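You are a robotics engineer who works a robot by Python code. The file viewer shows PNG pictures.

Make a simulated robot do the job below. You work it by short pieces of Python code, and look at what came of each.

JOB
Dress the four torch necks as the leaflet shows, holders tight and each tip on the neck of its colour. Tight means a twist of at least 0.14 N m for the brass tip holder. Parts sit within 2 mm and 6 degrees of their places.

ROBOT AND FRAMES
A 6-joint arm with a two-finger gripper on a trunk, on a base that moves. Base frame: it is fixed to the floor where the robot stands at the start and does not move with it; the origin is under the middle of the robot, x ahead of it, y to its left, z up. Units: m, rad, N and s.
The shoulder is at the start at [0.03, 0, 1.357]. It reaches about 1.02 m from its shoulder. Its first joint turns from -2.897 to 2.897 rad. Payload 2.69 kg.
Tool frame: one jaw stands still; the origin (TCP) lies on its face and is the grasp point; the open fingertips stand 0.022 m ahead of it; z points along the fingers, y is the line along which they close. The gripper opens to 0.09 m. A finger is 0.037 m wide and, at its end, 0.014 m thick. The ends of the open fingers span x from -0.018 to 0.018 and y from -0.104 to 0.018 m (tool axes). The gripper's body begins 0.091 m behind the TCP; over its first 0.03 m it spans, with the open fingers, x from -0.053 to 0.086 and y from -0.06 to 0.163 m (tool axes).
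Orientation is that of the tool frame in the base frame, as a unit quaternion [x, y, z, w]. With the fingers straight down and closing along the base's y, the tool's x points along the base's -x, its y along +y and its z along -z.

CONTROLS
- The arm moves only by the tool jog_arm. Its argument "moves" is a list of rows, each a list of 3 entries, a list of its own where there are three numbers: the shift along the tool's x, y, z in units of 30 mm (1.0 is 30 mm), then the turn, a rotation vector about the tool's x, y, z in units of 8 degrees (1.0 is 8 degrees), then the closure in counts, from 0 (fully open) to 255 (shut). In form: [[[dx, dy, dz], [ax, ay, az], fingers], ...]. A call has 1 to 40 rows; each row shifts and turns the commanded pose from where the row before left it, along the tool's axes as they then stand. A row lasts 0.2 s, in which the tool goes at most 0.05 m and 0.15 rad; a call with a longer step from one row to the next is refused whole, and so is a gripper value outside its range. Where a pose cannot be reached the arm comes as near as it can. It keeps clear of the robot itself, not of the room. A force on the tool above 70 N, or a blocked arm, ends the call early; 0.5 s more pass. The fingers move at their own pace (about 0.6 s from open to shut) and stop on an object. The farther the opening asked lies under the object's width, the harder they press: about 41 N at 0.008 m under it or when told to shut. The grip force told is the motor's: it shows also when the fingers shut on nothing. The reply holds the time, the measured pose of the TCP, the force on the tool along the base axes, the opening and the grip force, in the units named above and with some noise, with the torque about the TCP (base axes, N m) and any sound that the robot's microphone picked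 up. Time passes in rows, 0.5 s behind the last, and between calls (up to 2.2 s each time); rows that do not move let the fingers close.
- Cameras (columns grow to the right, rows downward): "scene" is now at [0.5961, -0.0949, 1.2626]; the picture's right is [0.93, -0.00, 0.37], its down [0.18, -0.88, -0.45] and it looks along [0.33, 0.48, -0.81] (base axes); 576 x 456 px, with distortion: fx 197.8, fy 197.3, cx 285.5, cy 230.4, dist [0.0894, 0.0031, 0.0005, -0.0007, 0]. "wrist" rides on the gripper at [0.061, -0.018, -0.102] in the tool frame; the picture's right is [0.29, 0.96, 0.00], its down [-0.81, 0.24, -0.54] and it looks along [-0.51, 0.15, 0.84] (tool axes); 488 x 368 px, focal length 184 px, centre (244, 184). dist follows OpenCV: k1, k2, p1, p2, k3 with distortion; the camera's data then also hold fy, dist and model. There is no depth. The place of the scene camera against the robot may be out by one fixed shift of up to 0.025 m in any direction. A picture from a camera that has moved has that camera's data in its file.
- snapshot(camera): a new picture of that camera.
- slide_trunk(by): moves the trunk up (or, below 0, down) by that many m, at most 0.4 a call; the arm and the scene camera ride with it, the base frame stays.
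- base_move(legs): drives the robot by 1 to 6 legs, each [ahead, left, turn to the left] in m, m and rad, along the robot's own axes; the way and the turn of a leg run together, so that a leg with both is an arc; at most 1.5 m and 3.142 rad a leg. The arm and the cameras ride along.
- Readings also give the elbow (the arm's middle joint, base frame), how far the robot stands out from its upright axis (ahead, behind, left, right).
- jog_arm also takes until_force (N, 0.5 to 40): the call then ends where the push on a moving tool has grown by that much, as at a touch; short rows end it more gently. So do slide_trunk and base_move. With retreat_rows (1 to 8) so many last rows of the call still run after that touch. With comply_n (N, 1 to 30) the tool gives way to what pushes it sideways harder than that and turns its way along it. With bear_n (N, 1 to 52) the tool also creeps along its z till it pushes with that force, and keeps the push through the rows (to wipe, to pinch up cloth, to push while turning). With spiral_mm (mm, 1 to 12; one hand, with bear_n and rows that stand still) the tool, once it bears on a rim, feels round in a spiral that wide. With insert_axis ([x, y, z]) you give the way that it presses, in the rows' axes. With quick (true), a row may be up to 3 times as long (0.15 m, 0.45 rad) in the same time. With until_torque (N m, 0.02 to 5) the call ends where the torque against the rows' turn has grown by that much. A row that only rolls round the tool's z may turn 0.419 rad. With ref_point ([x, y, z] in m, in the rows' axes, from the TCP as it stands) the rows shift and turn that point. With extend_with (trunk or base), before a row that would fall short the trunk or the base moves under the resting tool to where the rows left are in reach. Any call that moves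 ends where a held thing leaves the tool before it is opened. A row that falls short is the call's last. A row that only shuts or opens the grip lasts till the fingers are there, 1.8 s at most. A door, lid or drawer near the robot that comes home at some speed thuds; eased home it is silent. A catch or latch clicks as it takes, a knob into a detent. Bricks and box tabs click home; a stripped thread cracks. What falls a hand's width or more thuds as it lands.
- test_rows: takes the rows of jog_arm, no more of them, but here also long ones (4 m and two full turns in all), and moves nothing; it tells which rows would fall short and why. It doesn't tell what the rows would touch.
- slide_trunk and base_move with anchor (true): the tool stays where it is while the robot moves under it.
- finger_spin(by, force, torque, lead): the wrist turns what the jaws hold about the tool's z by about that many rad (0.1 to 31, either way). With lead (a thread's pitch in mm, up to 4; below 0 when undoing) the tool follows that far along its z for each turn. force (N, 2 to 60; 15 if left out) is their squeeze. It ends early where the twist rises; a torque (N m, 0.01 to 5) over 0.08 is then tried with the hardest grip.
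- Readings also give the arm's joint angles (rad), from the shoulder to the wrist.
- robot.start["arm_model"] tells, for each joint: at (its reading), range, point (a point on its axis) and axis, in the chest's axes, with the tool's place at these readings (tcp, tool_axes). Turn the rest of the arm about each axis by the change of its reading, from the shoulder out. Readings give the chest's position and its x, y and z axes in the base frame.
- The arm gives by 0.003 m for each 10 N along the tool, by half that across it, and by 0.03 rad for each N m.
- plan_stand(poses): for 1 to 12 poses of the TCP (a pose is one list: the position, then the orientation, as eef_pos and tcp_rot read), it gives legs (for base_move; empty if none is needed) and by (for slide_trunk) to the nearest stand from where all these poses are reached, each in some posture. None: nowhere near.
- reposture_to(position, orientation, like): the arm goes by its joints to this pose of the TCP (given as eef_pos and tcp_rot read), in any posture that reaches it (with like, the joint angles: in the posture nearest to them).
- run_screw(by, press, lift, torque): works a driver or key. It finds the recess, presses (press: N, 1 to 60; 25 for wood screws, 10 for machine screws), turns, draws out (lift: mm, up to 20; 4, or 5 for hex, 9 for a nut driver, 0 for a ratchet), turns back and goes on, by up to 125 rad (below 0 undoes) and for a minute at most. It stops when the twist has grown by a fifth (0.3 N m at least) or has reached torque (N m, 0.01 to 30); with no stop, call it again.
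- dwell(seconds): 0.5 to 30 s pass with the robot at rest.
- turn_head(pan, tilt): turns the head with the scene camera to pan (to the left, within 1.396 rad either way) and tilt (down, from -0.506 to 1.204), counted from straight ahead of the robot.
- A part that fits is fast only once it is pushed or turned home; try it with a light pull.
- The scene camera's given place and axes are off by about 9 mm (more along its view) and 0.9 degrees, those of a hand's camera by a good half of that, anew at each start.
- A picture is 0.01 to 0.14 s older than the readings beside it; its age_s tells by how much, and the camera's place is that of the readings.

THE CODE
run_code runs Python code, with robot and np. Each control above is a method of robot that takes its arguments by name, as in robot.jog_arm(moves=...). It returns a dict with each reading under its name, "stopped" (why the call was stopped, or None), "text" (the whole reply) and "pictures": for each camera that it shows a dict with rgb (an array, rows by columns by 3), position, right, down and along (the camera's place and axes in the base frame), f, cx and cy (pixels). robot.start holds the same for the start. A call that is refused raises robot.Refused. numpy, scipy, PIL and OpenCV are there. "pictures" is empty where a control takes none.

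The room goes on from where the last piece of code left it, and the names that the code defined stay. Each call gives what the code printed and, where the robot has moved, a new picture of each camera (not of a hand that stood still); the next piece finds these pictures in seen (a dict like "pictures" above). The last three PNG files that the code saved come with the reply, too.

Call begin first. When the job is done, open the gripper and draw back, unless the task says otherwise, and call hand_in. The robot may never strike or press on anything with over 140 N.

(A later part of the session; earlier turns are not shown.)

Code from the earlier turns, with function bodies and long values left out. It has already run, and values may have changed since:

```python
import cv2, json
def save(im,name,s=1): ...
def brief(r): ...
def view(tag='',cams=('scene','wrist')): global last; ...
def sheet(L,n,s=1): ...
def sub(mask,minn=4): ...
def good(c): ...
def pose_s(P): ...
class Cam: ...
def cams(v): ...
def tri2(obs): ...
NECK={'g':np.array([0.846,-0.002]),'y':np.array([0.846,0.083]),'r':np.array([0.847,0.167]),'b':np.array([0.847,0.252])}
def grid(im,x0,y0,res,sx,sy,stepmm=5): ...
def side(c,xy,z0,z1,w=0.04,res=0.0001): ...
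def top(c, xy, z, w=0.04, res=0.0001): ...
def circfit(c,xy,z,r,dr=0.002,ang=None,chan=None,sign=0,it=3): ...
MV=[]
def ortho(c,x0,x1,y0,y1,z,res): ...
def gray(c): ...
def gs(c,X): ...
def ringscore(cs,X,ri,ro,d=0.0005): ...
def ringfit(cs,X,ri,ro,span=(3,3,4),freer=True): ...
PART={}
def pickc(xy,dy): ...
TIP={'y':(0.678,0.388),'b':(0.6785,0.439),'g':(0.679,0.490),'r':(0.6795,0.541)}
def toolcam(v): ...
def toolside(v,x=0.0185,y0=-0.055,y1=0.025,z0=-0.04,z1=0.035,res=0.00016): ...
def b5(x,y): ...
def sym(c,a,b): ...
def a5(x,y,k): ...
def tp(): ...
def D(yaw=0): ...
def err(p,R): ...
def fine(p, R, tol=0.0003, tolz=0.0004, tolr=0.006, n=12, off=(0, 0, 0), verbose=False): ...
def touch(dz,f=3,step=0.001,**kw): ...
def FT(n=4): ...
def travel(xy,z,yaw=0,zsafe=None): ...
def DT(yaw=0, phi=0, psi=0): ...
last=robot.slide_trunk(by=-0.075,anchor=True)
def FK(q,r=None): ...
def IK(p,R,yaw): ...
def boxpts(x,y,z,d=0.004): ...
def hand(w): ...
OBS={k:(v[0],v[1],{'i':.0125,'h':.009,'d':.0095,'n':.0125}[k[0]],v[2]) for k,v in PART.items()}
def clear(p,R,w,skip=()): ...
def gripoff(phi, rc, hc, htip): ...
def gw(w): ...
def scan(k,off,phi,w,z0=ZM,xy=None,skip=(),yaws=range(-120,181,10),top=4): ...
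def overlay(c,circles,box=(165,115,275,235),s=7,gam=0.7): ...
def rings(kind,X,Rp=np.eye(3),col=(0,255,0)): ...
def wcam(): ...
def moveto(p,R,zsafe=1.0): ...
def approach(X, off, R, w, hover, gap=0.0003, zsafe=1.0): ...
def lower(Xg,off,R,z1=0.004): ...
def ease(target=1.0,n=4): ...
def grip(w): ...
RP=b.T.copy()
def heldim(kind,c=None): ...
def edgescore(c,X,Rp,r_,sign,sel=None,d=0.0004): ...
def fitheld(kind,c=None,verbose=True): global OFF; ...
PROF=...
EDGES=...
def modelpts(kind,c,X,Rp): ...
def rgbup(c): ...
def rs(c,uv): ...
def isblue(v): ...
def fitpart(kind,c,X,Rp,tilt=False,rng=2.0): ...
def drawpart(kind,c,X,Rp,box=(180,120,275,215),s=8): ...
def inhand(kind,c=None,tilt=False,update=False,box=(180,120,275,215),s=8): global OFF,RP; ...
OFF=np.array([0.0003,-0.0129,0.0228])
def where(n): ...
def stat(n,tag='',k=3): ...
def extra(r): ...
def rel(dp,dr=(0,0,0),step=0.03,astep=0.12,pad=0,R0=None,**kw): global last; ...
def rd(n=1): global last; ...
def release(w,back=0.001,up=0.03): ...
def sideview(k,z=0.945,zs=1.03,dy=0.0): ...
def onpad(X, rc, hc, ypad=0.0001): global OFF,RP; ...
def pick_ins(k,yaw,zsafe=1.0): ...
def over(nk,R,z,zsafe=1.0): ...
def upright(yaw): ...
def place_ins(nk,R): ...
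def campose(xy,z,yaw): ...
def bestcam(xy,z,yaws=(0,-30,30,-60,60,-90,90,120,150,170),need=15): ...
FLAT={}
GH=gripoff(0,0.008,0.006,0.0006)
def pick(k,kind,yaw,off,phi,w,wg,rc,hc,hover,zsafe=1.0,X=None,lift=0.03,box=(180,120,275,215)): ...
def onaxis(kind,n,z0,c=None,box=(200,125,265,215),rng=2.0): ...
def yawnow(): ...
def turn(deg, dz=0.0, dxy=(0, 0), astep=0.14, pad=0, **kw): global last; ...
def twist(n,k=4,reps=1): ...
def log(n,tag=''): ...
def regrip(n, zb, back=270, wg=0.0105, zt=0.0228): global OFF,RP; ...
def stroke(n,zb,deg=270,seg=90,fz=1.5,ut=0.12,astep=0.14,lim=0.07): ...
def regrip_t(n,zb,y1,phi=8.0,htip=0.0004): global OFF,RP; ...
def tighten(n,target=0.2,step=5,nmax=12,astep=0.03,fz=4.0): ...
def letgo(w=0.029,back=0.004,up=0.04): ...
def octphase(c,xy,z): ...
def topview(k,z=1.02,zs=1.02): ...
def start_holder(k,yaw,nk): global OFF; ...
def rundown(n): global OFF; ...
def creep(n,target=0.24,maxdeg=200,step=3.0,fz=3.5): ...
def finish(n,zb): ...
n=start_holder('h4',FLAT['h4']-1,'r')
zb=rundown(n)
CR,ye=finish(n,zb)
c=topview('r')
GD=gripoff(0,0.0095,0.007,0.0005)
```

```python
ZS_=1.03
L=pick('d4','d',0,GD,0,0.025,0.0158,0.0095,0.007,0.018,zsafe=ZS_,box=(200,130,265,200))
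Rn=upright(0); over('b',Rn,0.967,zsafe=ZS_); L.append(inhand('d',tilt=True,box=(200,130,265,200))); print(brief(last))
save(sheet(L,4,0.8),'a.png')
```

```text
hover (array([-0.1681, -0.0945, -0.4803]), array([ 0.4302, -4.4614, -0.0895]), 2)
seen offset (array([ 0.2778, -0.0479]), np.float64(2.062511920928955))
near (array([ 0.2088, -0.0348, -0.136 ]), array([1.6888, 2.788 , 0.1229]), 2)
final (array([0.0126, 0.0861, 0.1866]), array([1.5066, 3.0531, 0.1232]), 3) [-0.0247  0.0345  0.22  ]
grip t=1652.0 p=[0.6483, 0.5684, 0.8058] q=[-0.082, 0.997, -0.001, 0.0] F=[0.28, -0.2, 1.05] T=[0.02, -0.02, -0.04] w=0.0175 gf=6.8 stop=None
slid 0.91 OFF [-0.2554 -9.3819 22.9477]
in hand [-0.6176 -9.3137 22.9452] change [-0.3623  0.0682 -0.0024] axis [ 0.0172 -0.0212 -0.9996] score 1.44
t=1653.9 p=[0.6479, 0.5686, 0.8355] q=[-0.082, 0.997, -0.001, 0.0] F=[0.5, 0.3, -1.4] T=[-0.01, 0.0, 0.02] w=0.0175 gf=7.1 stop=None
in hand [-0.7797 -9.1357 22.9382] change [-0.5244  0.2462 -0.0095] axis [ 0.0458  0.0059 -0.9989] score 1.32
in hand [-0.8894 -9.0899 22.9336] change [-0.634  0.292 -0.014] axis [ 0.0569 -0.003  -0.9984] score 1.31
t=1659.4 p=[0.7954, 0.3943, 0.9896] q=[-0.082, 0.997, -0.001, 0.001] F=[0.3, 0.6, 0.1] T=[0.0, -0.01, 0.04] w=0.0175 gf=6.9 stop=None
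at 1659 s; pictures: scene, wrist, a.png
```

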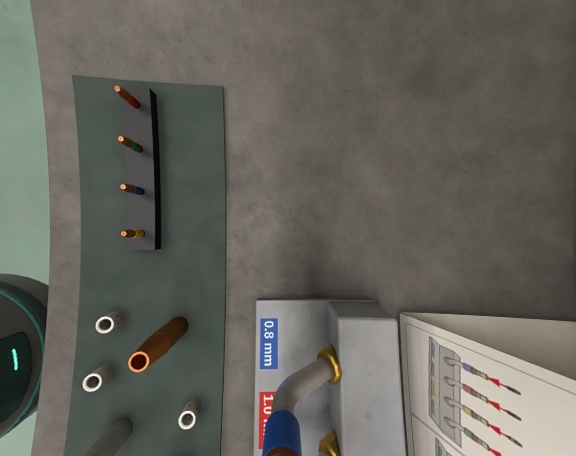

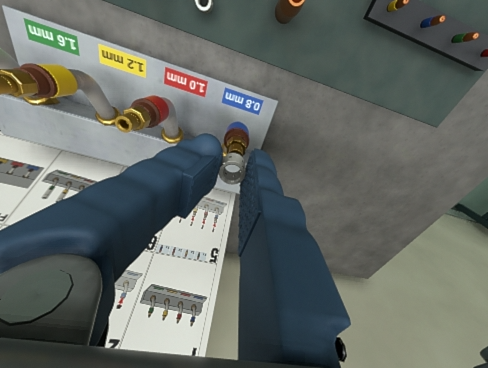

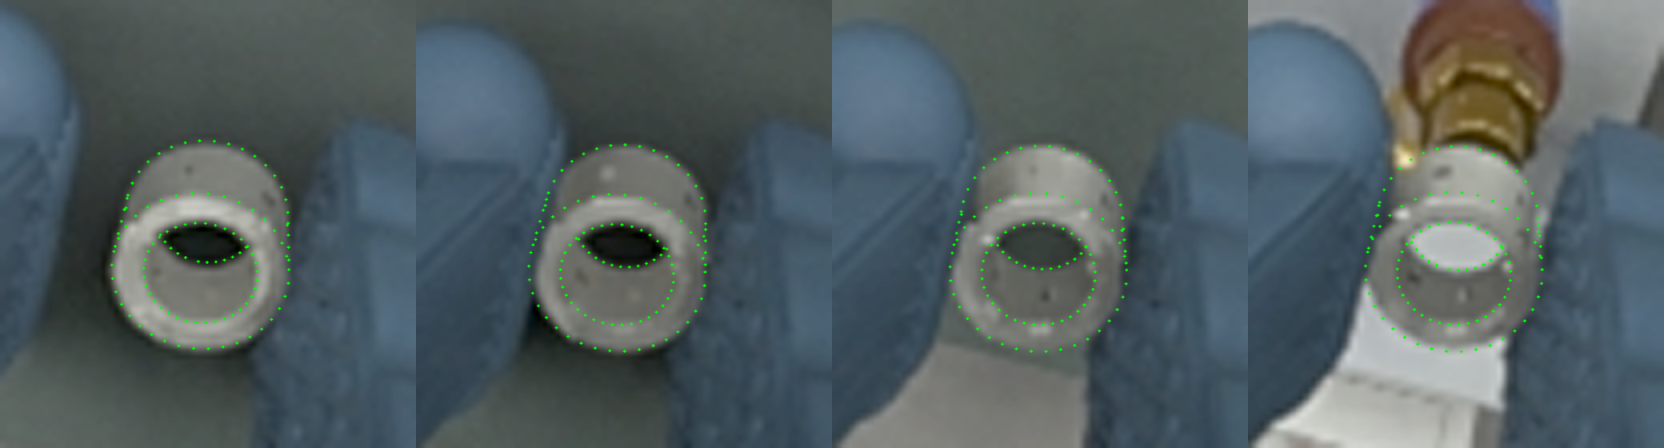

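```python
OFF[0]=-0.0005; OFF[1]=-0.0093
n=NECK['b']
print(fine(np.r_[n,0.957],Rn,off=OFF,tol=0.0002,tolz=0.0008,tolr=0.006))
r=touch(0.021,f=3,step=0.001); stat(n,'in')
save(onaxis('d',n,where(n)[2]/1000,box=(200,125,265,205))[1],'a.png')
```

```text
(array([-0.096 ,  0.1039,  0.1722]), array([-0.5783, -0.9107, -1.1932]), 2)
in [ -0.05  -0.38 952.93] F [ 0.2 -0.1 -0.1] T [-0.01 -0.04  0.01] w 0.0175 6.9 
on axis: bottom z 951.83, off 0.32, score 1.36
at 1663 s; pictures: scene, wrist, a.png
```

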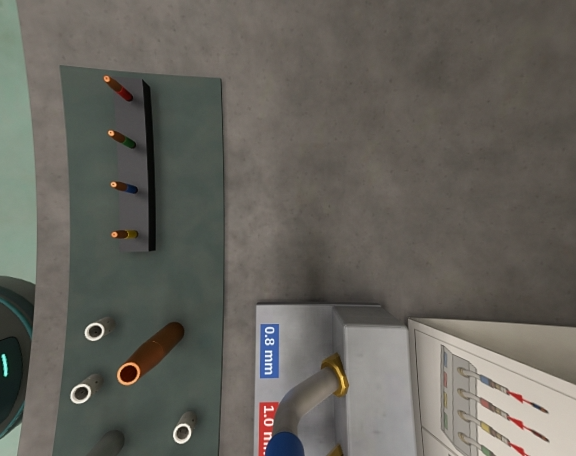

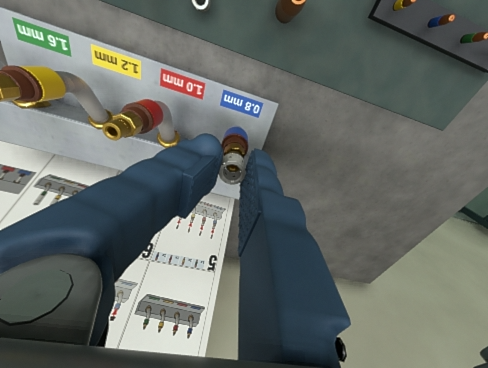

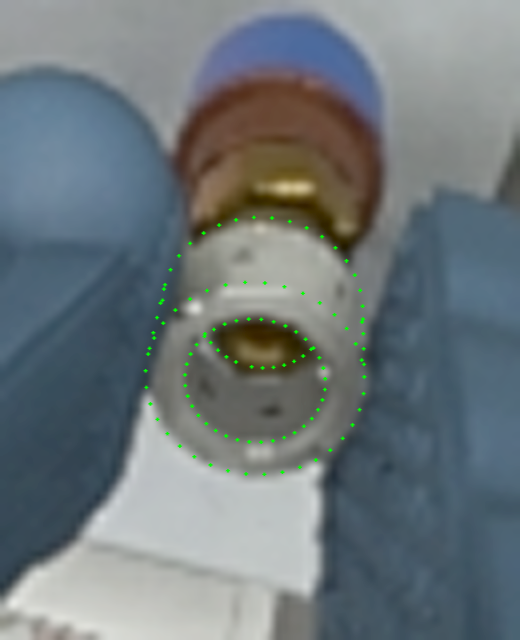

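```python
def descend(n,zgoal,f=4,tries=4,step=0.001,over_=0.004,tol=0.8):
    for i in range(tries):
        w_=where(n); r=rel([0,0,zgoal-w_[2]/1000-over_],step=step,until_force=f); F=stat(n,'down')
        if where(n)[2]<zgoal*1000+tol: return True
        w_=where(n); rel([-w_[0]*0.0005+F[0]*0.0001,-w_[1]*0.0005+F[1]*0.0001,0])
    return False
print(descend(n,0.9405,tries=2))
save(onaxis('d',n,where(n)[2]/1000,box=(200,125,265,205))[1],'a.png')
```

```text
down [ -0.08  -0.34 943.34] F [-0.3  1.1 -0.6] T [ 0.03 -0.01  0.01] w 0.0175 6.9 
down [  0.05  -0.37 940.07] F [0.  0.9 1. ] T [ 0.03  0.   -0.01] w 0.0175 6.3 
True
on axis: bottom z 939.86, off 0.44, score 1.30
at 1670 s; pictures: scene, wrist, a.png
```

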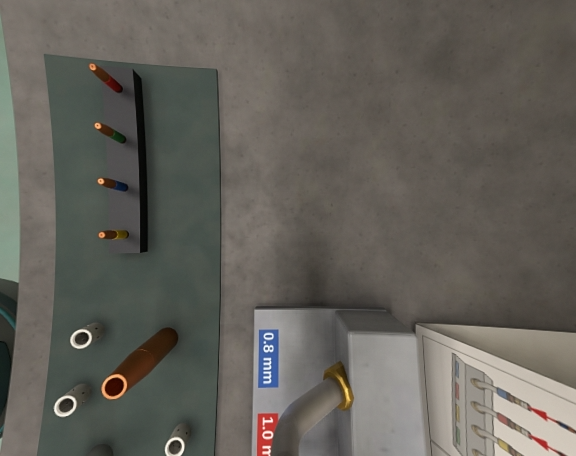

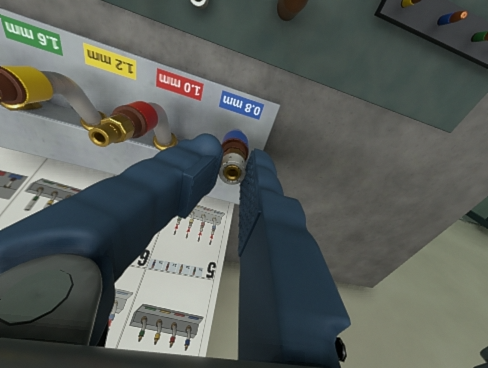

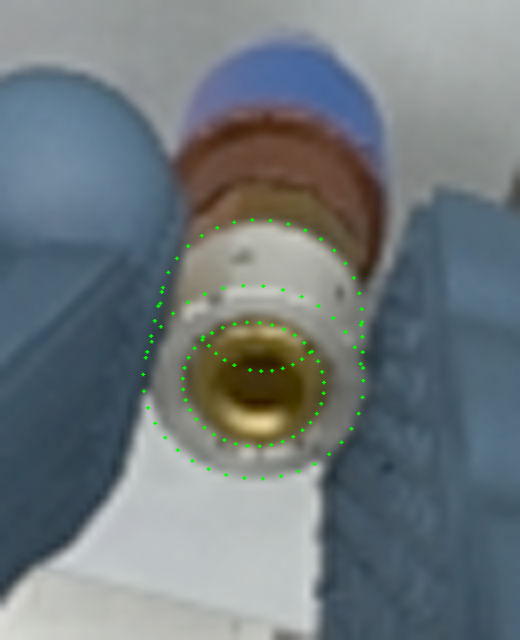

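```python
def seat_release(n,press=0.0015,w=0.027):
    rel([0,0,-press],step=0.001,pad=1); stat(n,'press'); letgo(w=w,back=0.002,up=0.03)
seat_release(n)
c=sideview('b',z=0.955,zs=1.02); imS=side(c,n,0.915,0.965)
def get_diff(k,yaw,nk):
    global Rn,n
    L=pick(k,'d',yaw,GD,0,0.025,0.0148,0.0095,0.007,0.018,zsafe=ZS_,box=(200,130,265,200))
    Rn=upright(0); over(nk,Rn,0.967,zsafe=ZS_); L.append(inhand('d',tilt=True,box=(200,130,265,200))); print(brief(last)); n=NECK[nk]
    save(sheet(L,4,0.8),'a.png')
save(imS,'b.png')
get_diff('d1',90,'r')
```

```text
press [ -0.21  -0.32 940.16] F [-0.2  1.1  3.2] T [ 0.03  0.01 -0.01] w 0.0175 6.8 
released None t=1678.6 p=[0.7921, 0.3975, 0.9913] q=[-0.083, 0.997, -0.002, 0.001] F=[0.7, -0.7, -0.1] T=[0.01, 0.02, 0.0] w=0.0269 gf=0.0 stop=None
hover (array([-0.3869,  0.3097, -0.6382]), array([-0.1296, -1.5058,  2.5534]), 6)
seen offset (array([-0.1203,  0.0943]), np.float64(1.8368597030639648))
near (array([-0.0448,  0.0477,  0.5608]), array([-0.1786, -1.4978,  2.8496]), 7)
final (array([-0.3152,  0.1856,  0.2804]), array([-0.1377, -1.6552,  2.7508]), 6) [-0.0394 -0.1759  0.15  ]
grip t=1705.6 p=[0.6892, 0.2927, 0.8065] q=[0.762, -0.647, -0.002, 0.001] F=[0.34, -0.05, 0.12] T=[0.0, -0.01, 0.0] w=0.0172 gf=11.6 stop=None
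slid 0.47 OFF [ 0.2451 -9.421  23.1523]
in hand [-1.501  -8.599  23.1524] change [-1.746   0.822   0.0001] axis [ 0.0184 -0.0069 -0.9998] score 1.49
t=1707.2 p=[0.6894, 0.2925, 0.8353] q=[0.762, -0.647, -0.002, 0.001] F=[-0.5, 0.0, -1.6] T=[0.03, 0.02, -0.05] w=0.0172 gf=11.7 stop=None
in hand [-1.7571 -8.4585 23.1371] change [-2.0022  0.9625 -0.0152] axis [ 0.0586 -0.0243 -0.998 ] score 1.24
in hand [-1.7817 -8.6349 23.1383] change [-2.0268  0.7861 -0.014 ] axis [ 0.0538 -0.0265 -0.9982] score 1.39
t=1714.0 p=[0.8084, 0.3128, 0.9902] q=[-0.083, 0.997, 0.004, -0.001] F=[-0.7, -0.5, 0.2] T=[-0.02, 0.03, 0.0] w=0.0172 gf=11.8 stop=None
at 1714 s; pictures: scene, wrist, b.png, a.png
```

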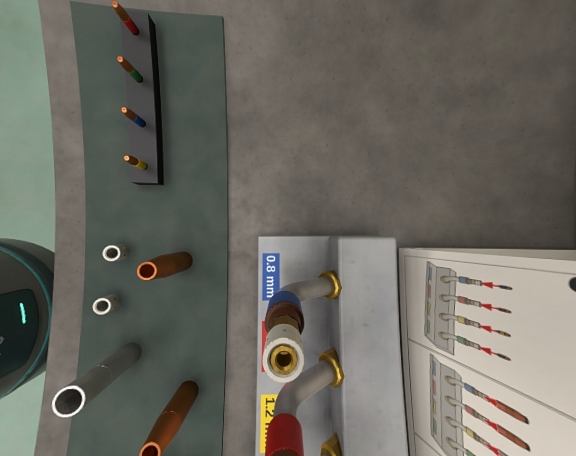

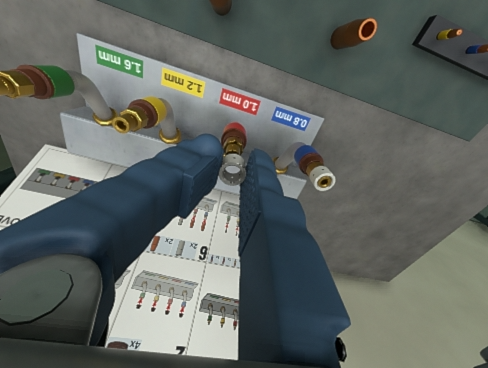

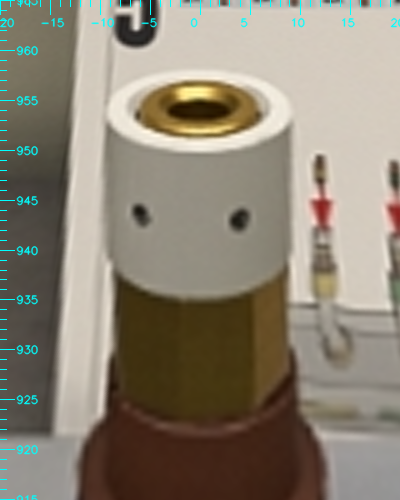

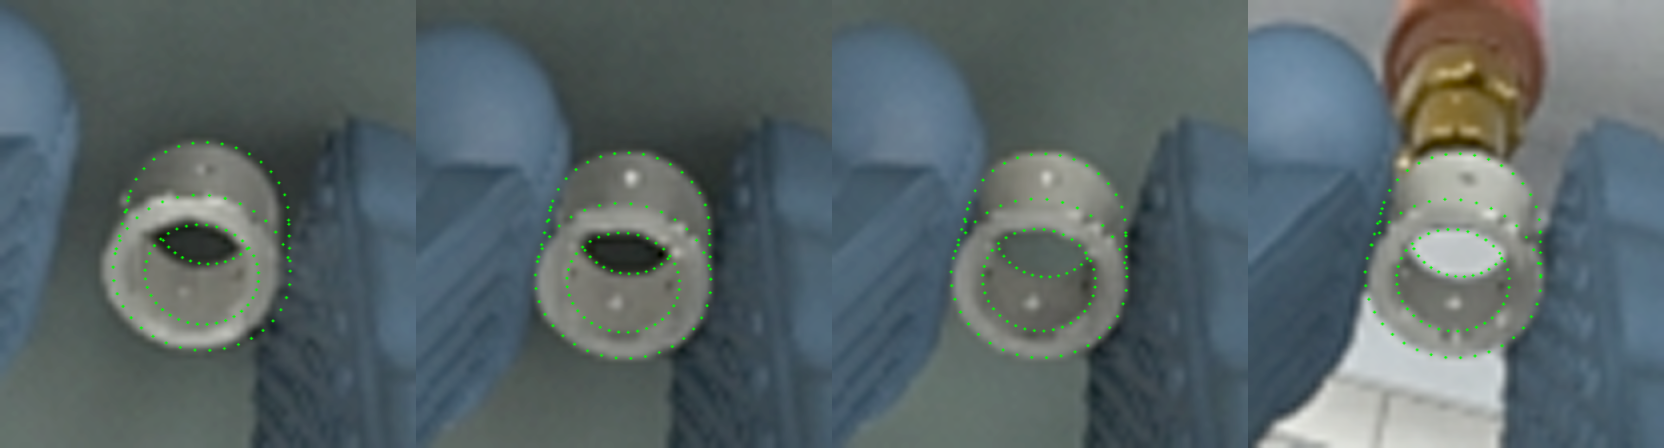

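```python
def place_diff(n,Rn):
    global OFF
    c=wcam(); o0=OFF.copy(); X_,R_,q,s_=fitpart('d',c,c.tp+c.tR@OFF,c.tR@RP,True,rng=3); oT=c.tR.T@(X_-c.tp)
    X_,R_,q,s_=fitpart('d',c,c.tp+c.tR@OFF,c.tR@RP,False,rng=3); oN=c.tR.T@(X_-c.tp)
    OFF=(oT+oN)/2; print('fits',oT*1000,oN*1000)
    print(fine(np.r_[n,0.957],Rn,off=OFF,tol=0.0002,tolz=0.0008,tolr=0.006))
    ok=descend(n,0.9405,tries=3)
    z,im=onaxis('d',n,where(n)[2]/1000,box=(200,125,265,205)); save(im,'b.png')
    if not ok: raise RuntimeError('not down')
    seat_release(n)
place_diff(n,Rn)
```

```text
fits [-1.7626 -8.7173 23.1374] [-1.2965 -9.0054 23.153 ]
(array([ 0.03  ,  0.0667, -0.4251]), array([-4.7014, -1.4138, -1.0005]), 1)
down [  1.06   0.44 938.37] F [ 0.5 -0.4  1. ] T [-0.03  0.04 -0.02] w 0.0172 11.2 
on axis: bottom z 940.20, off 0.17, score 1.41
press [  1.09   0.47 938.38] F [ 2.5 -0.4  2.9] T [-0.02 -0.01 -0.01] w 0.0172 11.6 
released None t=1728.3 p=[0.8045, 0.3132, 0.9912] q=[-0.084, 0.997, -0.001, 0.0] F=[-0.6, 0.2, -0.4] T=[0.01, 0.03, 0.01] w=0.0271 gf=0.0 stop=None
at 1728 s; pictures: scene, wrist, b.png
```

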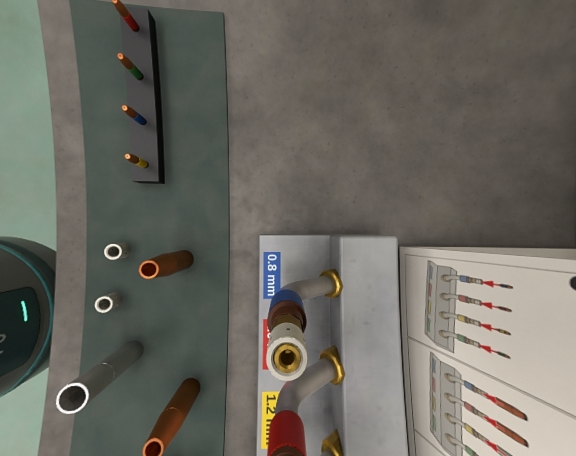

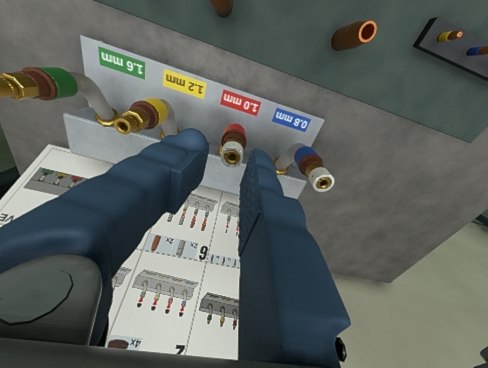

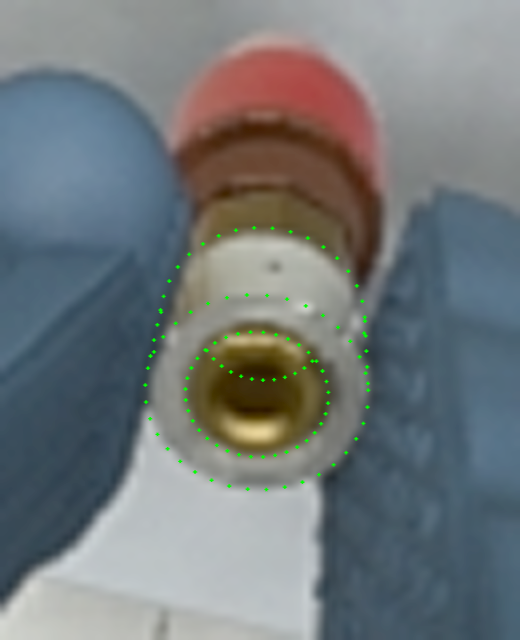

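```python
def refit(kind,c=None,rng=3):
    # keep x from the pick, take y and z from the picture
    global OFF
    c=wcam() if c is None else c
    X_,R_,q,s_=fitpart(kind,c,c.tp+c.tR@OFF,c.tR@RP,False,rng=rng); h=PROF[kind][-1][1]*0.8
    o=c.tR.T@(c.o-c.tp); m=c.tR.T@(X_-c.tp)+RP[:,2]*h; x=(OFF+RP[:,2]*h)[0]
    m2=o+(m-o)*(x-o[0])/(m[0]-o[0]); new=m2-RP[:,2]*h; print('refit',OFF*1000,'->',new*1000,'score %.2f'%s_); return new
def place_diff(n,Rn):
    global OFF
    new=refit('d'); OFF=np.array([OFF[0]-0.0002,(new[1]-0.0093)/2,new[2]])
    print(fine(np.r_[n,0.958],Rn,off=OFF,tol=0.00025,tolz=0.0008,tolr=0.006))
    ok=descend(n,0.9405,tries=3,tol=1.2)
    z,im=onaxis('d',n,where(n)[2]/1000,box=(200,125,265,205)); save(im,'b.png')
    if not ok or z>0.9413: raise RuntimeError('not down')
    seat_release(n)
get_diff('d2',-50,'y'); place_diff(n,Rn)
```

```text
hover (array([ 0.0817, -0.489 , -0.3243]), array([-1.0925,  0.1485,  1.6857]), 3)
seen offset (array([ 0.039 , -0.0996]), np.float64(2.15990948677063))
near (array([-0.1516, -0.2029,  0.2072]), array([-1.1833,  0.4025,  1.5447]), 9)
final (array([ 0.2443,  0.3275, -0.3784]), array([-1.1609,  0.5715,  1.6859]), 6) [0.1397 0.0477 0.05  ]
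grip t=1748.5 p=[0.5956, 0.3323, 0.8061] q=[0.348, 0.937, 0.0, -0.002] F=[-0.3, -0.15, 0.05] T=[-0.01, -0.04, -0.01] w=0.0169 gf=11.7 stop=None
slid 0.45 OFF [-0.0538 -9.3917 23.4737]
in hand [-0.6511 -9.2298 23.4703] change [-0.5973  0.1619 -0.0035] axis [ 0.0248  0.0048 -0.9997] score 1.69
t=1750.1 p=[0.595, 0.3312, 0.8366] q=[0.348, 0.937, 0.001, -0.001] F=[0.3, 0.6, 0.2] T=[0.0, -0.02, 0.01] w=0.0169 gf=12.3 stop=None
in hand [-0.9321 -9.0371 23.4585] change [-0.8783  0.3546 -0.0152] axis [ 0.0568 -0.0142 -0.9983] score 1.32
in hand [-0.8868 -9.12   23.4626] change [-0.833   0.2717 -0.0111] axis [ 0.0486  0.0068 -0.9988] score 1.39
t=1756.3 p=[0.8198, 0.2295, 0.9893] q=[-0.081, 0.997, 0.002, 0.002] F=[-0.2, -0.9, -0.2] T=[0.0, 0.03, 0.01] w=0.0169 gf=12.0 stop=None
refit [-0.0538 -9.3917 23.4737] -> [-0.0538 -9.0628 22.8082] score 1.28
(array([ 0.3331, -0.5347, -0.0788]), array([ 2.5192,  2.426 , -0.9999]), 12)
down [  0.12  -0.24 940.24] F [-0.   0.6  1. ] T [ 0.02 -0.02  0.03] w 0.0169 11.7 
on axis: bottom z 939.72, off 0.16, score 1.30
press [ -0.04  -0.18 940.27] F [1.6 0.4 2.7] T [-0.01 -0.02  0.02] w 0.0169 10.9 
released None t=1776.9 p=[0.8208, 0.23, 0.9931] q=[-0.082, 0.997, -0.003, 0.0] F=[-0.1, 0.1, 1.1] T=[0.03, -0.01, 0.0] w=0.0272 gf=0.1 stop=None
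at 1777 s; pictures: scene, wrist, a.png, b.png
```

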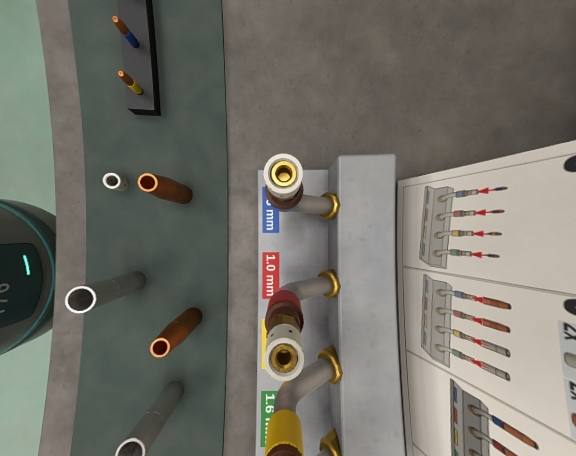

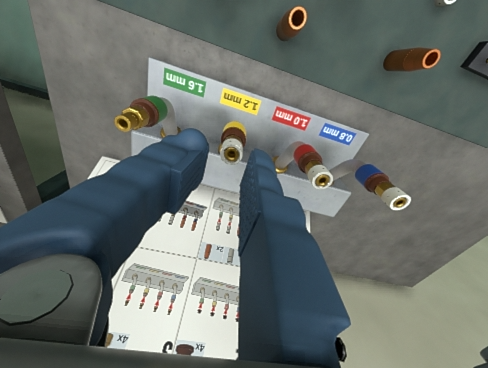

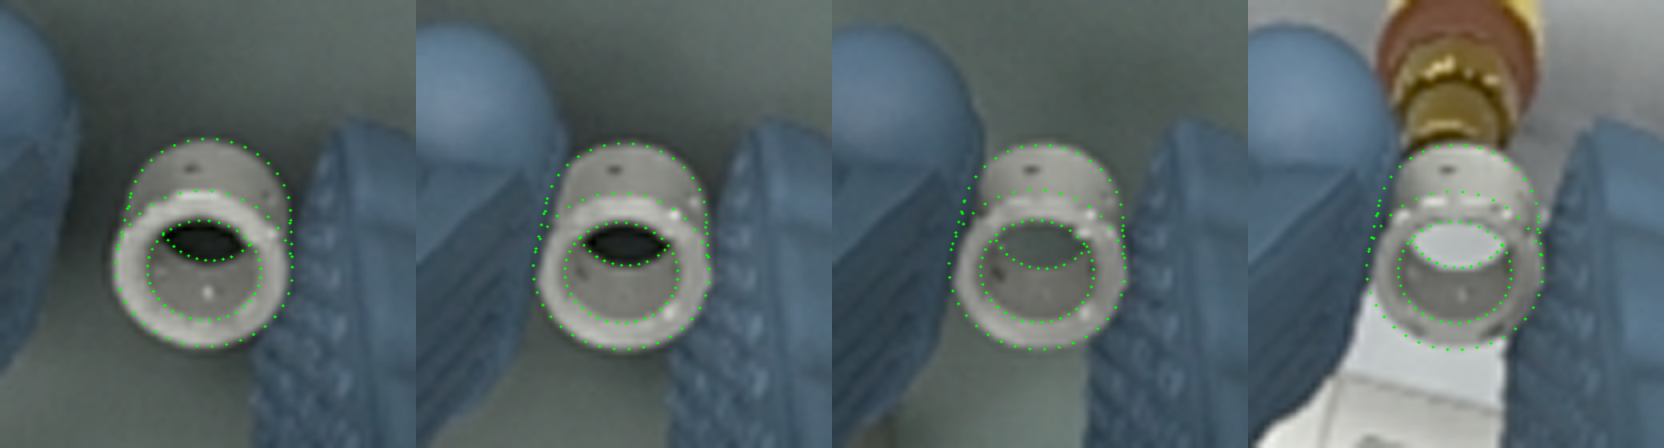

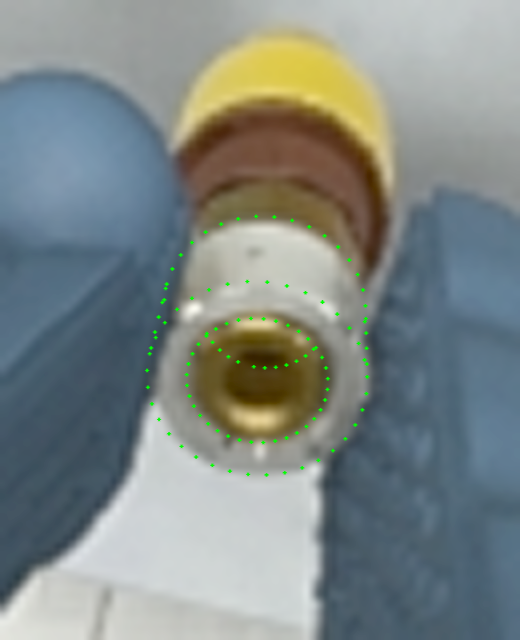

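```python
scan('d3',GD,0,0.025,top=2)
get_diff('d3',-10,'g'); place_diff(n,Rn)
save(np.hstack([side(sideview(k,z=0.955,zs=1.03),NECK[k],0.915,0.965) for k in 'gyrb']),'c.png')
```

```text
d3 ([(34, 'nc2'), (55, 'ng2')], 0, array([-0.37,  0.39,  2.1 ,  0.  ,  0.65,  0.37]))
d3 ([(39, 'nc2'), (52, 'ng2')], -10, array([-0.37,  0.39,  2.09,  0.  ,  0.66,  0.54]))
hover (array([-0.2404, -0.0147, -0.2733]), array([-0.1773, -3.176 ,  0.1241]), 1)
seen offset (array([ 0.2641, -0.0552]), np.float64(2.0198280811309814))
near (array([-0.0431,  0.1347, -0.6294]), array([-0.4633, -2.7716,  0.1244]), 1)
final (array([0.2479, 0.0025, 0.0331]), array([-0.1928, -2.9702,  0.1242]), 4) [-0.383  -0.1694  0.2   ]
grip t=1791.5 p=[0.5877, 0.3966, 0.8051] q=[0.005, 1.0, 0.003, -0.002] F=[-0.09, 0.42, 0.03] T=[0.0, 0.01, 0.04] w=0.0175 gf=11.7 stop=None
slid 1.06 OFF [-0.7046 -9.4399 22.3129]
in hand [-0.9442 -9.2536 22.3121] change [-0.2395  0.1862 -0.0008] axis [ 0.0183  0.0032 -0.9998] score 1.49
t=1793.2 p=[0.5875, 0.3969, 0.8359] q=[0.004, 1.0, 0.003, -0.002] F=[-0.1, -0.9, -0.1] T=[0.01, -0.02, -0.01] w=0.0175 gf=12.4 stop=None
in hand [-1.2763 -9.3737 22.2959] change [-0.5717  0.0662 -0.0171] axis [ 0.0637  0.0115 -0.9979] score 1.14
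in hand [-1.3273 -9.2216 22.2967] change [-0.6226  0.2183 -0.0162] axis [ 0.0618 -0.0085 -0.9981] score 1.33
t=1800.1 p=[0.832, 0.1426, 0.9891] q=[-0.084, 0.996, 0.001, -0.002] F=[-0.3, -0.8, 1.1] T=[0.0, 0.01, 0.01] w=0.0175 gf=12.2 stop=None
refit [-0.7046 -9.4399 22.3129] -> [-0.7046 -9.3283 22.0625] score 1.21
(array([0.1603, 0.1431, 0.0642]), array([-0.1118, -1.5738,  2.3794]), 2)
down [  0.21  -0.51 940.24] F [-0.2  0.8  0.9] T [ 0.02  0.01 -0.02] w 0.0175 11.5 
on axis: bottom z 939.77, off 0.47, score 1.35
press [  0.24  -0.48 940.19] F [ 0.1 -0.1  3.1] T [-0.01  0.02 -0.01] w 0.0175 12.0 
released None t=1814.2 p=[0.8329, 0.1452, 0.9932] q=[-0.082, 0.997, 0.002, -0.003] F=[0.0, 0.4, 0.2] T=[-0.02, 0.03, -0.03] w=0.0273 gf=0.1 stop=None
at 1824 s; pictures: scene, wrist, a.png, b.png, c.png
```

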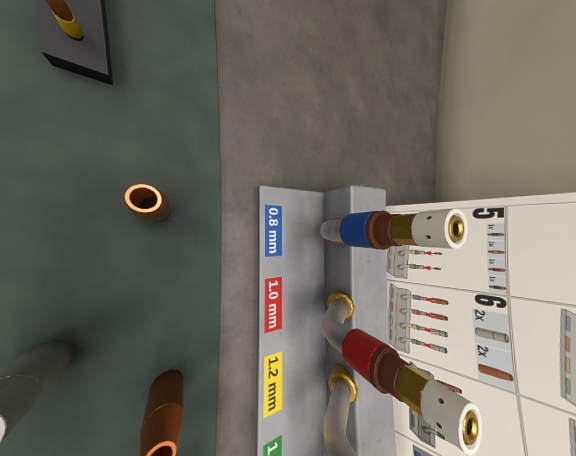

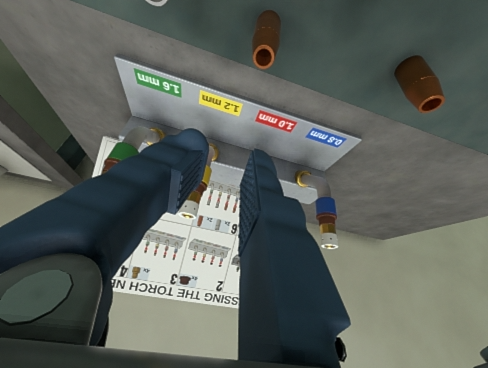

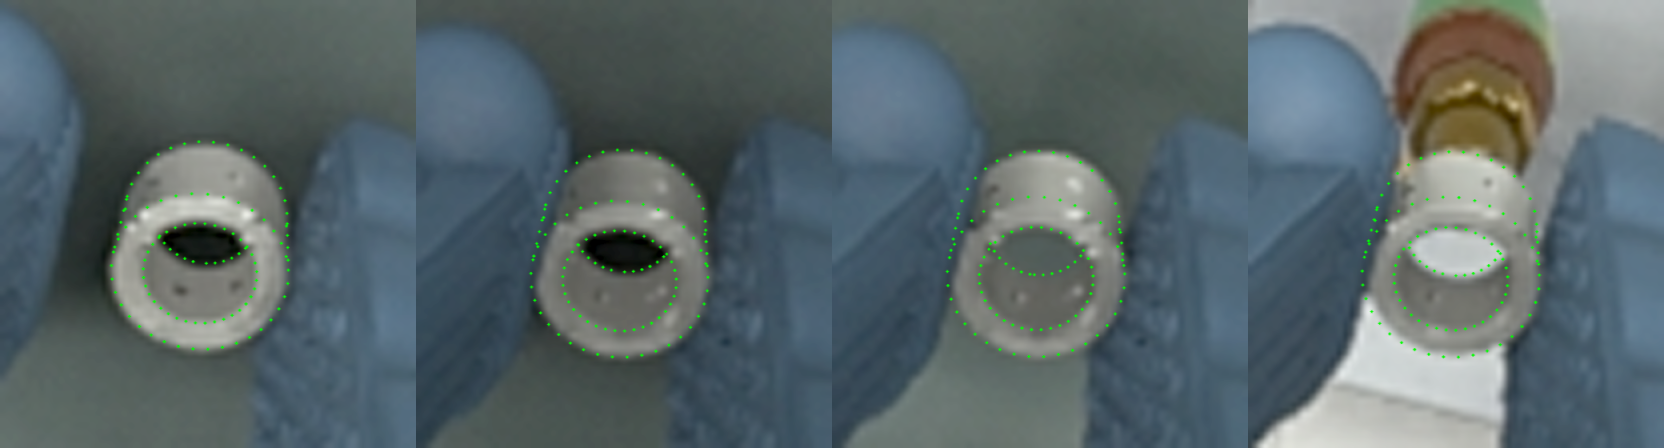

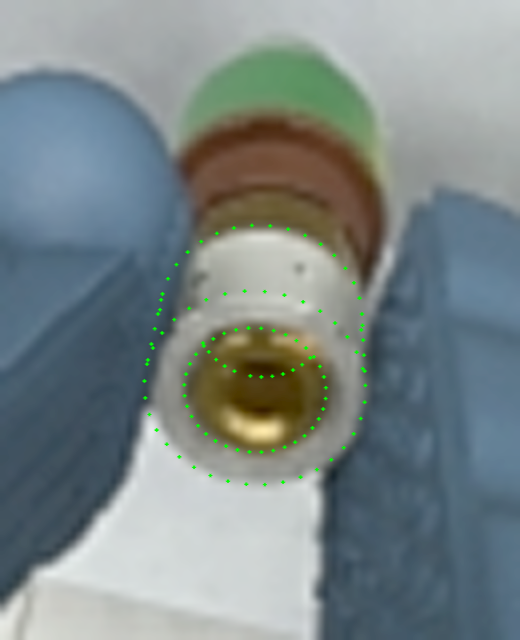

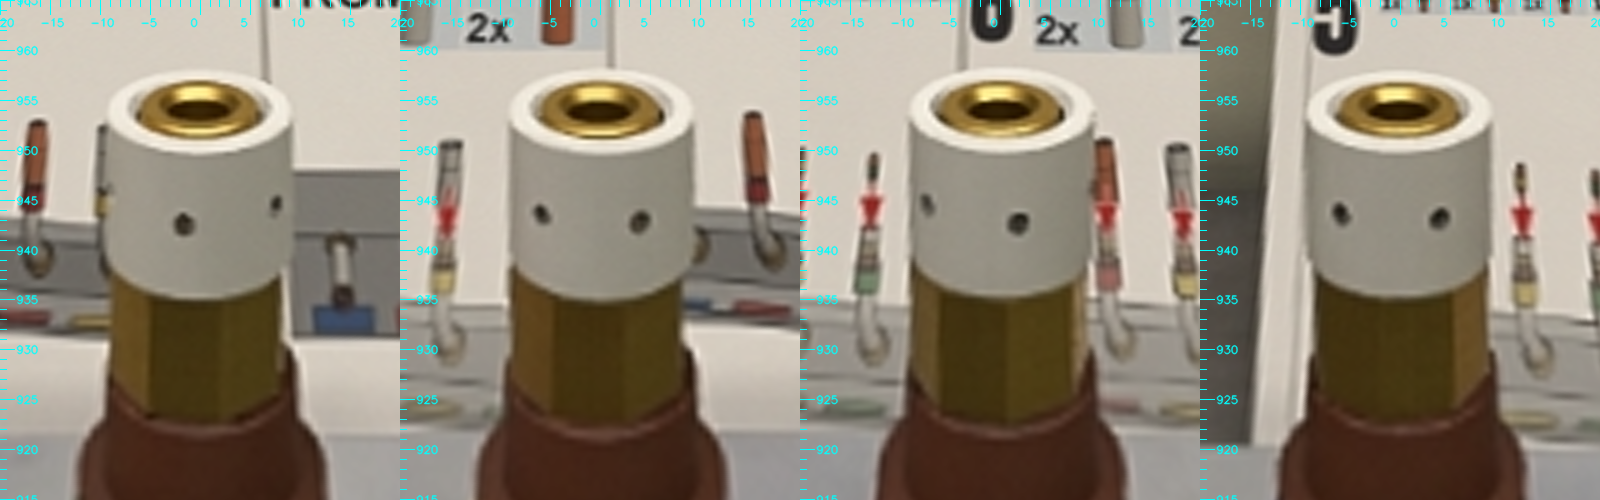

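```python
TV={};TS={}
first=True
for k in 'ybgr':
    p,R,yaw,cl=bestcam(TIP[k],0.89,yaws=(-90,-60,0),need=15); print(k,p,yaw,cl)
    if first: moveto(p,R,zsafe=1.03); first=False
    else: moveto(p,R,zsafe=0.87)
    TV[k]=cams(view('tip top '+k))[0]
for k in 'rgby':
    p,R=campose((0.735,TIP[k][1]),0.875,90); print(clear(p,R,0.027),IK(p,R,90)[0].round(2))
```

```text
y [0.5578 0.3693 0.8353] -90 [(83, 'nc2'), (90, 'rack')]
b [0.5583 0.4203 0.8353] -90 [(90, 'rack'), (96, 'tb')]
g [0.5588 0.4713 0.8353] -90 [(89, 'rack'), (96, 'tg')]
r [0.5593 0.5223 0.8353] -90 [(89, 'rack'), (96, 'tr')]
[(83, 'tr'), (83, 'tg')] [-0.56  1.03  0.84  0.    1.27 -1.01]
[(83, 'tg'), (83, 'tb')] [-0.5   0.94  1.03  0.    1.18 -1.07]
[(62, 'Nb'), (72, 'block')] [-0.43  0.87  1.16  0.    1.11 -1.14]
[(12, 'Nb'), (44, 'block')] [-0.37  0.82  1.26  0.    1.06 -1.21]
at 1841 s; pictures: scene, wrist
```

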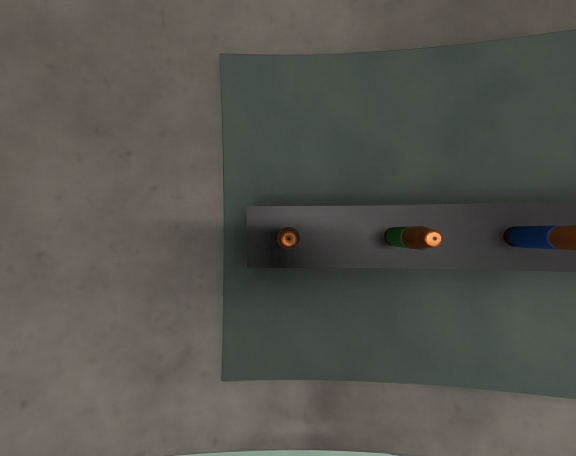

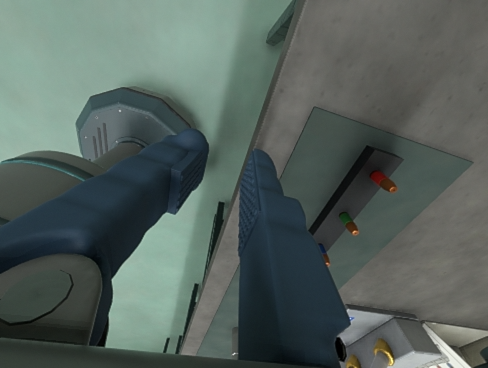

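```python
order='ybgr'; TT={}
for i,k in enumerate(order):
    cs=[TV[order[j]] for j in range(max(0,i-1),min(4,i+2))]
    x,s_=ringfit(cs,np.r_[TIP[k],0.824],0.0007,0.0025,span=(2,2,6)); TT[k]=x; print(k,x*1000,s_)
save(np.hstack([top(TV[k],TT[k][:2],0.812,w=0.02,res=0.00005) for k in order]),'a.png')
save(np.hstack([side(TV[a_],TT[k][:2],0.785,0.835,w=0.02,res=0.00005) for k,a_ in (('y','b'),('b','g'),('g','r'),('r','g'))]),'b.png')
```

```text
y [678.3308 389.1851 819.7814   0.6526   2.5104] 1.8364417552947998
b [678.6407 439.1982 819.8545   0.6024   2.5891] 1.7512826919555664
g [678.9689 489.2144 819.9462   0.6705   2.6072] 1.6758179664611816
r [679.2814 539.1918 820.022    0.6468   2.6029] 1.6577030420303345
at 1841 s; pictures: a.png, b.png
```

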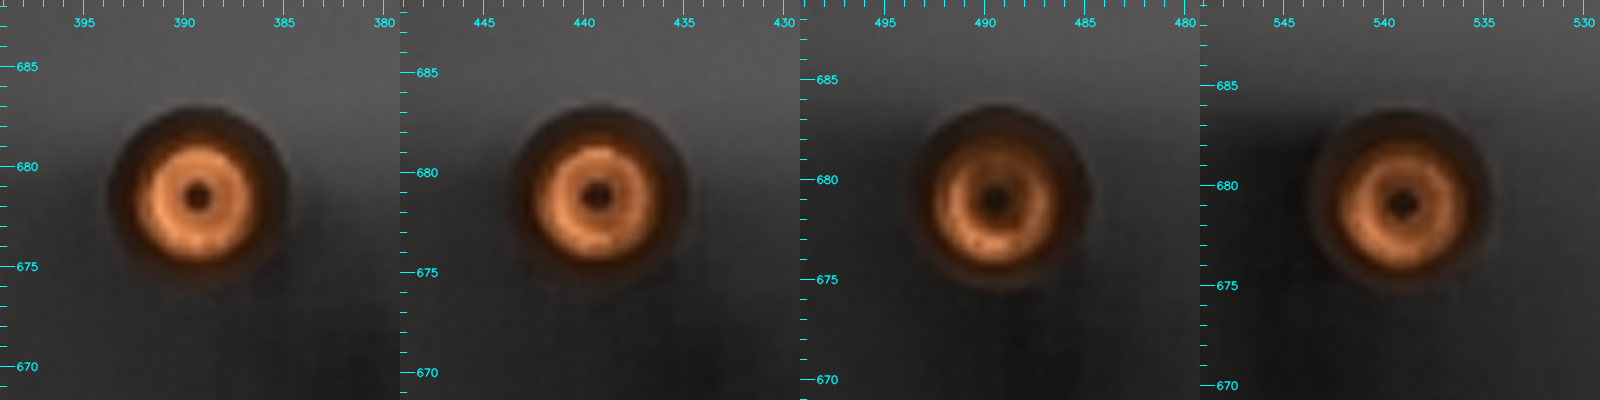

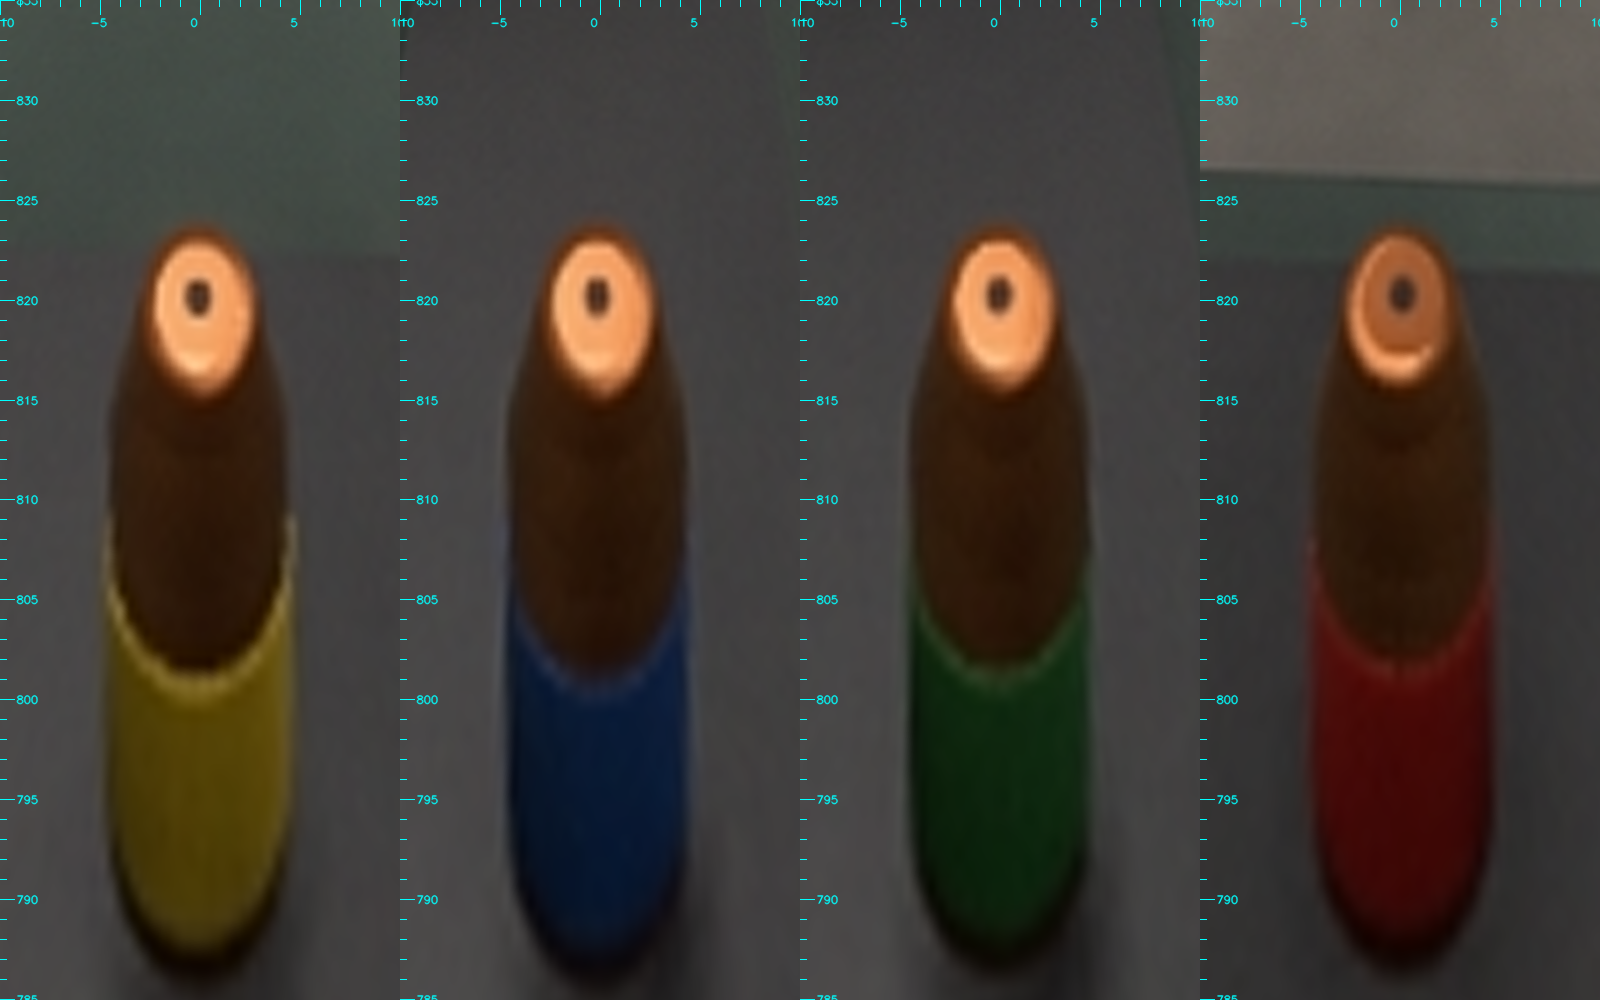

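```python
c1,c2=TV['r'],TV['g']
def edge_y(c,z):
    ys=np.linspace(0.552,0.566,141); X=np.zeros((21,141,3)); X[...,0]=np.linspace(0.668,0.690,21)[:,None]; X[...,1]=ys; X[...,2]=z
    v=c.samp(X).astype(float).mean(0); g=np.abs(np.gradient(cv2.GaussianBlur((v[:,1]-v[:,0]*.5-v[:,2]*.5)[None],(0,0),3)[0]))+np.abs(np.gradient(cv2.GaussianBlur(v[:,1][None],(0,0),3)[0])); return ys[g[5:-5].argmax()+5]
for z in (0.7935,0.7945,0.7955,0.7965,0.7975): print(z,[round(edge_y(c,z)*1000,2) for c in (c1,c2,cams(MV[6])[0],cams(MV[5])[0])])
ZR=0.7955
PROF['t']=[(0,.0185,0,.0046),(.0185,.0245,0,.0033)]; EDGES['t']=[(.0245,.0026),(.0125,.0046),(0,.0046)]
GT=gripoff(0,0.0046,0.008,0.0014); print(GT)
for k in order:
    OBS['t'+k]=(TT[k][0],TT[k][1],.0047,.820); PART['t'+k]=TT[k]
for k in order: scan('t'+k,GT,0,0.016,z0=ZR,skip=('rack',),yaws=range(-90,181,15),top=3)
```

```text
0.7935 [np.float64(559.3), np.float64(565.4), np.float64(559.4), np.float64(564.8)]
0.7945 [np.float64(559.2), np.float64(564.6), np.float64(559.1), np.float64(563.9)]
0.7955 [np.float64(559.0), np.float64(563.8), np.float64(558.9), np.float64(563.0)]
0.7965 [np.float64(558.8), np.float64(563.0), np.float64(558.6), np.float64(562.2)]
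0.7975 [np.float64(558.6), np.float64(562.2), np.float64(558.5), np.float64(561.3)]
[ 0.     -0.0046  0.0238]
ty ([(22, 'tb'), (50, 'nc2')], 0, array([-0.52,  0.5 ,  1.85,  0.  ,  0.79,  0.51]))
ty ([(25, 'tb'), (73, 'tg')], -75, array([-0.51,  0.51,  1.84,  0.  ,  0.79,  1.81]))
ty ([(25, 'tb'), (61, 'nc2')], 75, array([-0.51,  0.49,  1.87,  0.  ,  0.78, -0.8 ]))
tb ([(25, 'ty'), (25, 'tg')], -75, array([-0.58,  0.56,  1.75,  0.  ,  0.83,  1.89]))
tb ([(25, 'ty'), (25, 'tg')], 75, array([-0.59,  0.54,  1.77,  0.  ,  0.82, -0.72]))
tb ([(27, 'tg'), (27, 'ty')], -90, array([-0.58,  0.56,  1.75,  0.  ,  0.83,  2.15]))
tg ([(25, 'tr'), (25, 'tb')], -75, array([-0.66,  0.62,  1.64,  0.  ,  0.88,  1.96]))
tg ([(25, 'tb'), (25, 'tr')], 75, array([-0.67,  0.6 ,  1.67,  0.  ,  0.87, -0.65]))
tg ([(27, 'tr'), (27, 'tb')], -90, array([-0.65,  0.62,  1.64,  0.  ,  0.88,  2.22]))
tr ([(25, 'tg'), (72, 'tb')], -75, array([-0.72,  0.69,  1.51,  0.  ,  0.94,  2.03]))
tr ([(25, 'tg'), (72, 'tb')], 75, array([-0.73,  0.67,  1.54,  0.  ,  0.93, -0.58]))
tr ([(27, 'tg'), (76, 'tb')], -90, array([-0.72,  0.68,  1.51,  0.  ,  0.94,  2.29]))
at 1841 s; pictures: none, as the robot has not moved
```

```python
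BOXT=(205,135,265,205)
k='y'; R=DT(75,0); X=np.r_[TT[k][:2],ZR]
Xg=approach(X,GT,R,0.017,0.028,gap=0.0012,zsafe=0.90)
c=wcam(); print('seen',fitpart('t',c,X,np.eye(3))[2:]); im1=drawpart('t',c,X,np.eye(3),box=(200,115,265,195))
r=touch(0.020,f=3,step=0.002); print(r['stopped']); print(fine(Xg+[0,0,0.005],R,off=GT,tol=0.0005,tolz=0.001))
r=touch(0.012,f=2.5,step=0.001); a,b=tp(); print(r['stopped'],'fingertip z',a[2]-0.0224,FT())
c=wcam(); im2=drawpart('t',c,X,np.eye(3),box=(200,115,265,195)); save(np.hstack([im1,im2]),'a.png')
```

```text
hover (array([0.2183, 0.0208, 0.0859]), array([ 0.0017, -1.8327, -3.0037]), 2)
seen (array([-0.3772, -0.1647]), np.float64(1.671776294708252))
None
(array([-0.3306, -0.1976, -0.2141]), array([ 0.05  , -1.8456, -3.1032]), 2)
stopped in row 10: the force on the tool changed by as much as was asked; the commanded pose now lies on the row's line, as far along as the tool got fingertip z 0.794511750615838 (array([ 1.1245, -0.3089,  1.38  ]), array([ 0.0148, -0.0329, -0.04  ]))
at 1858 s; pictures: scene, wrist, a.png
```

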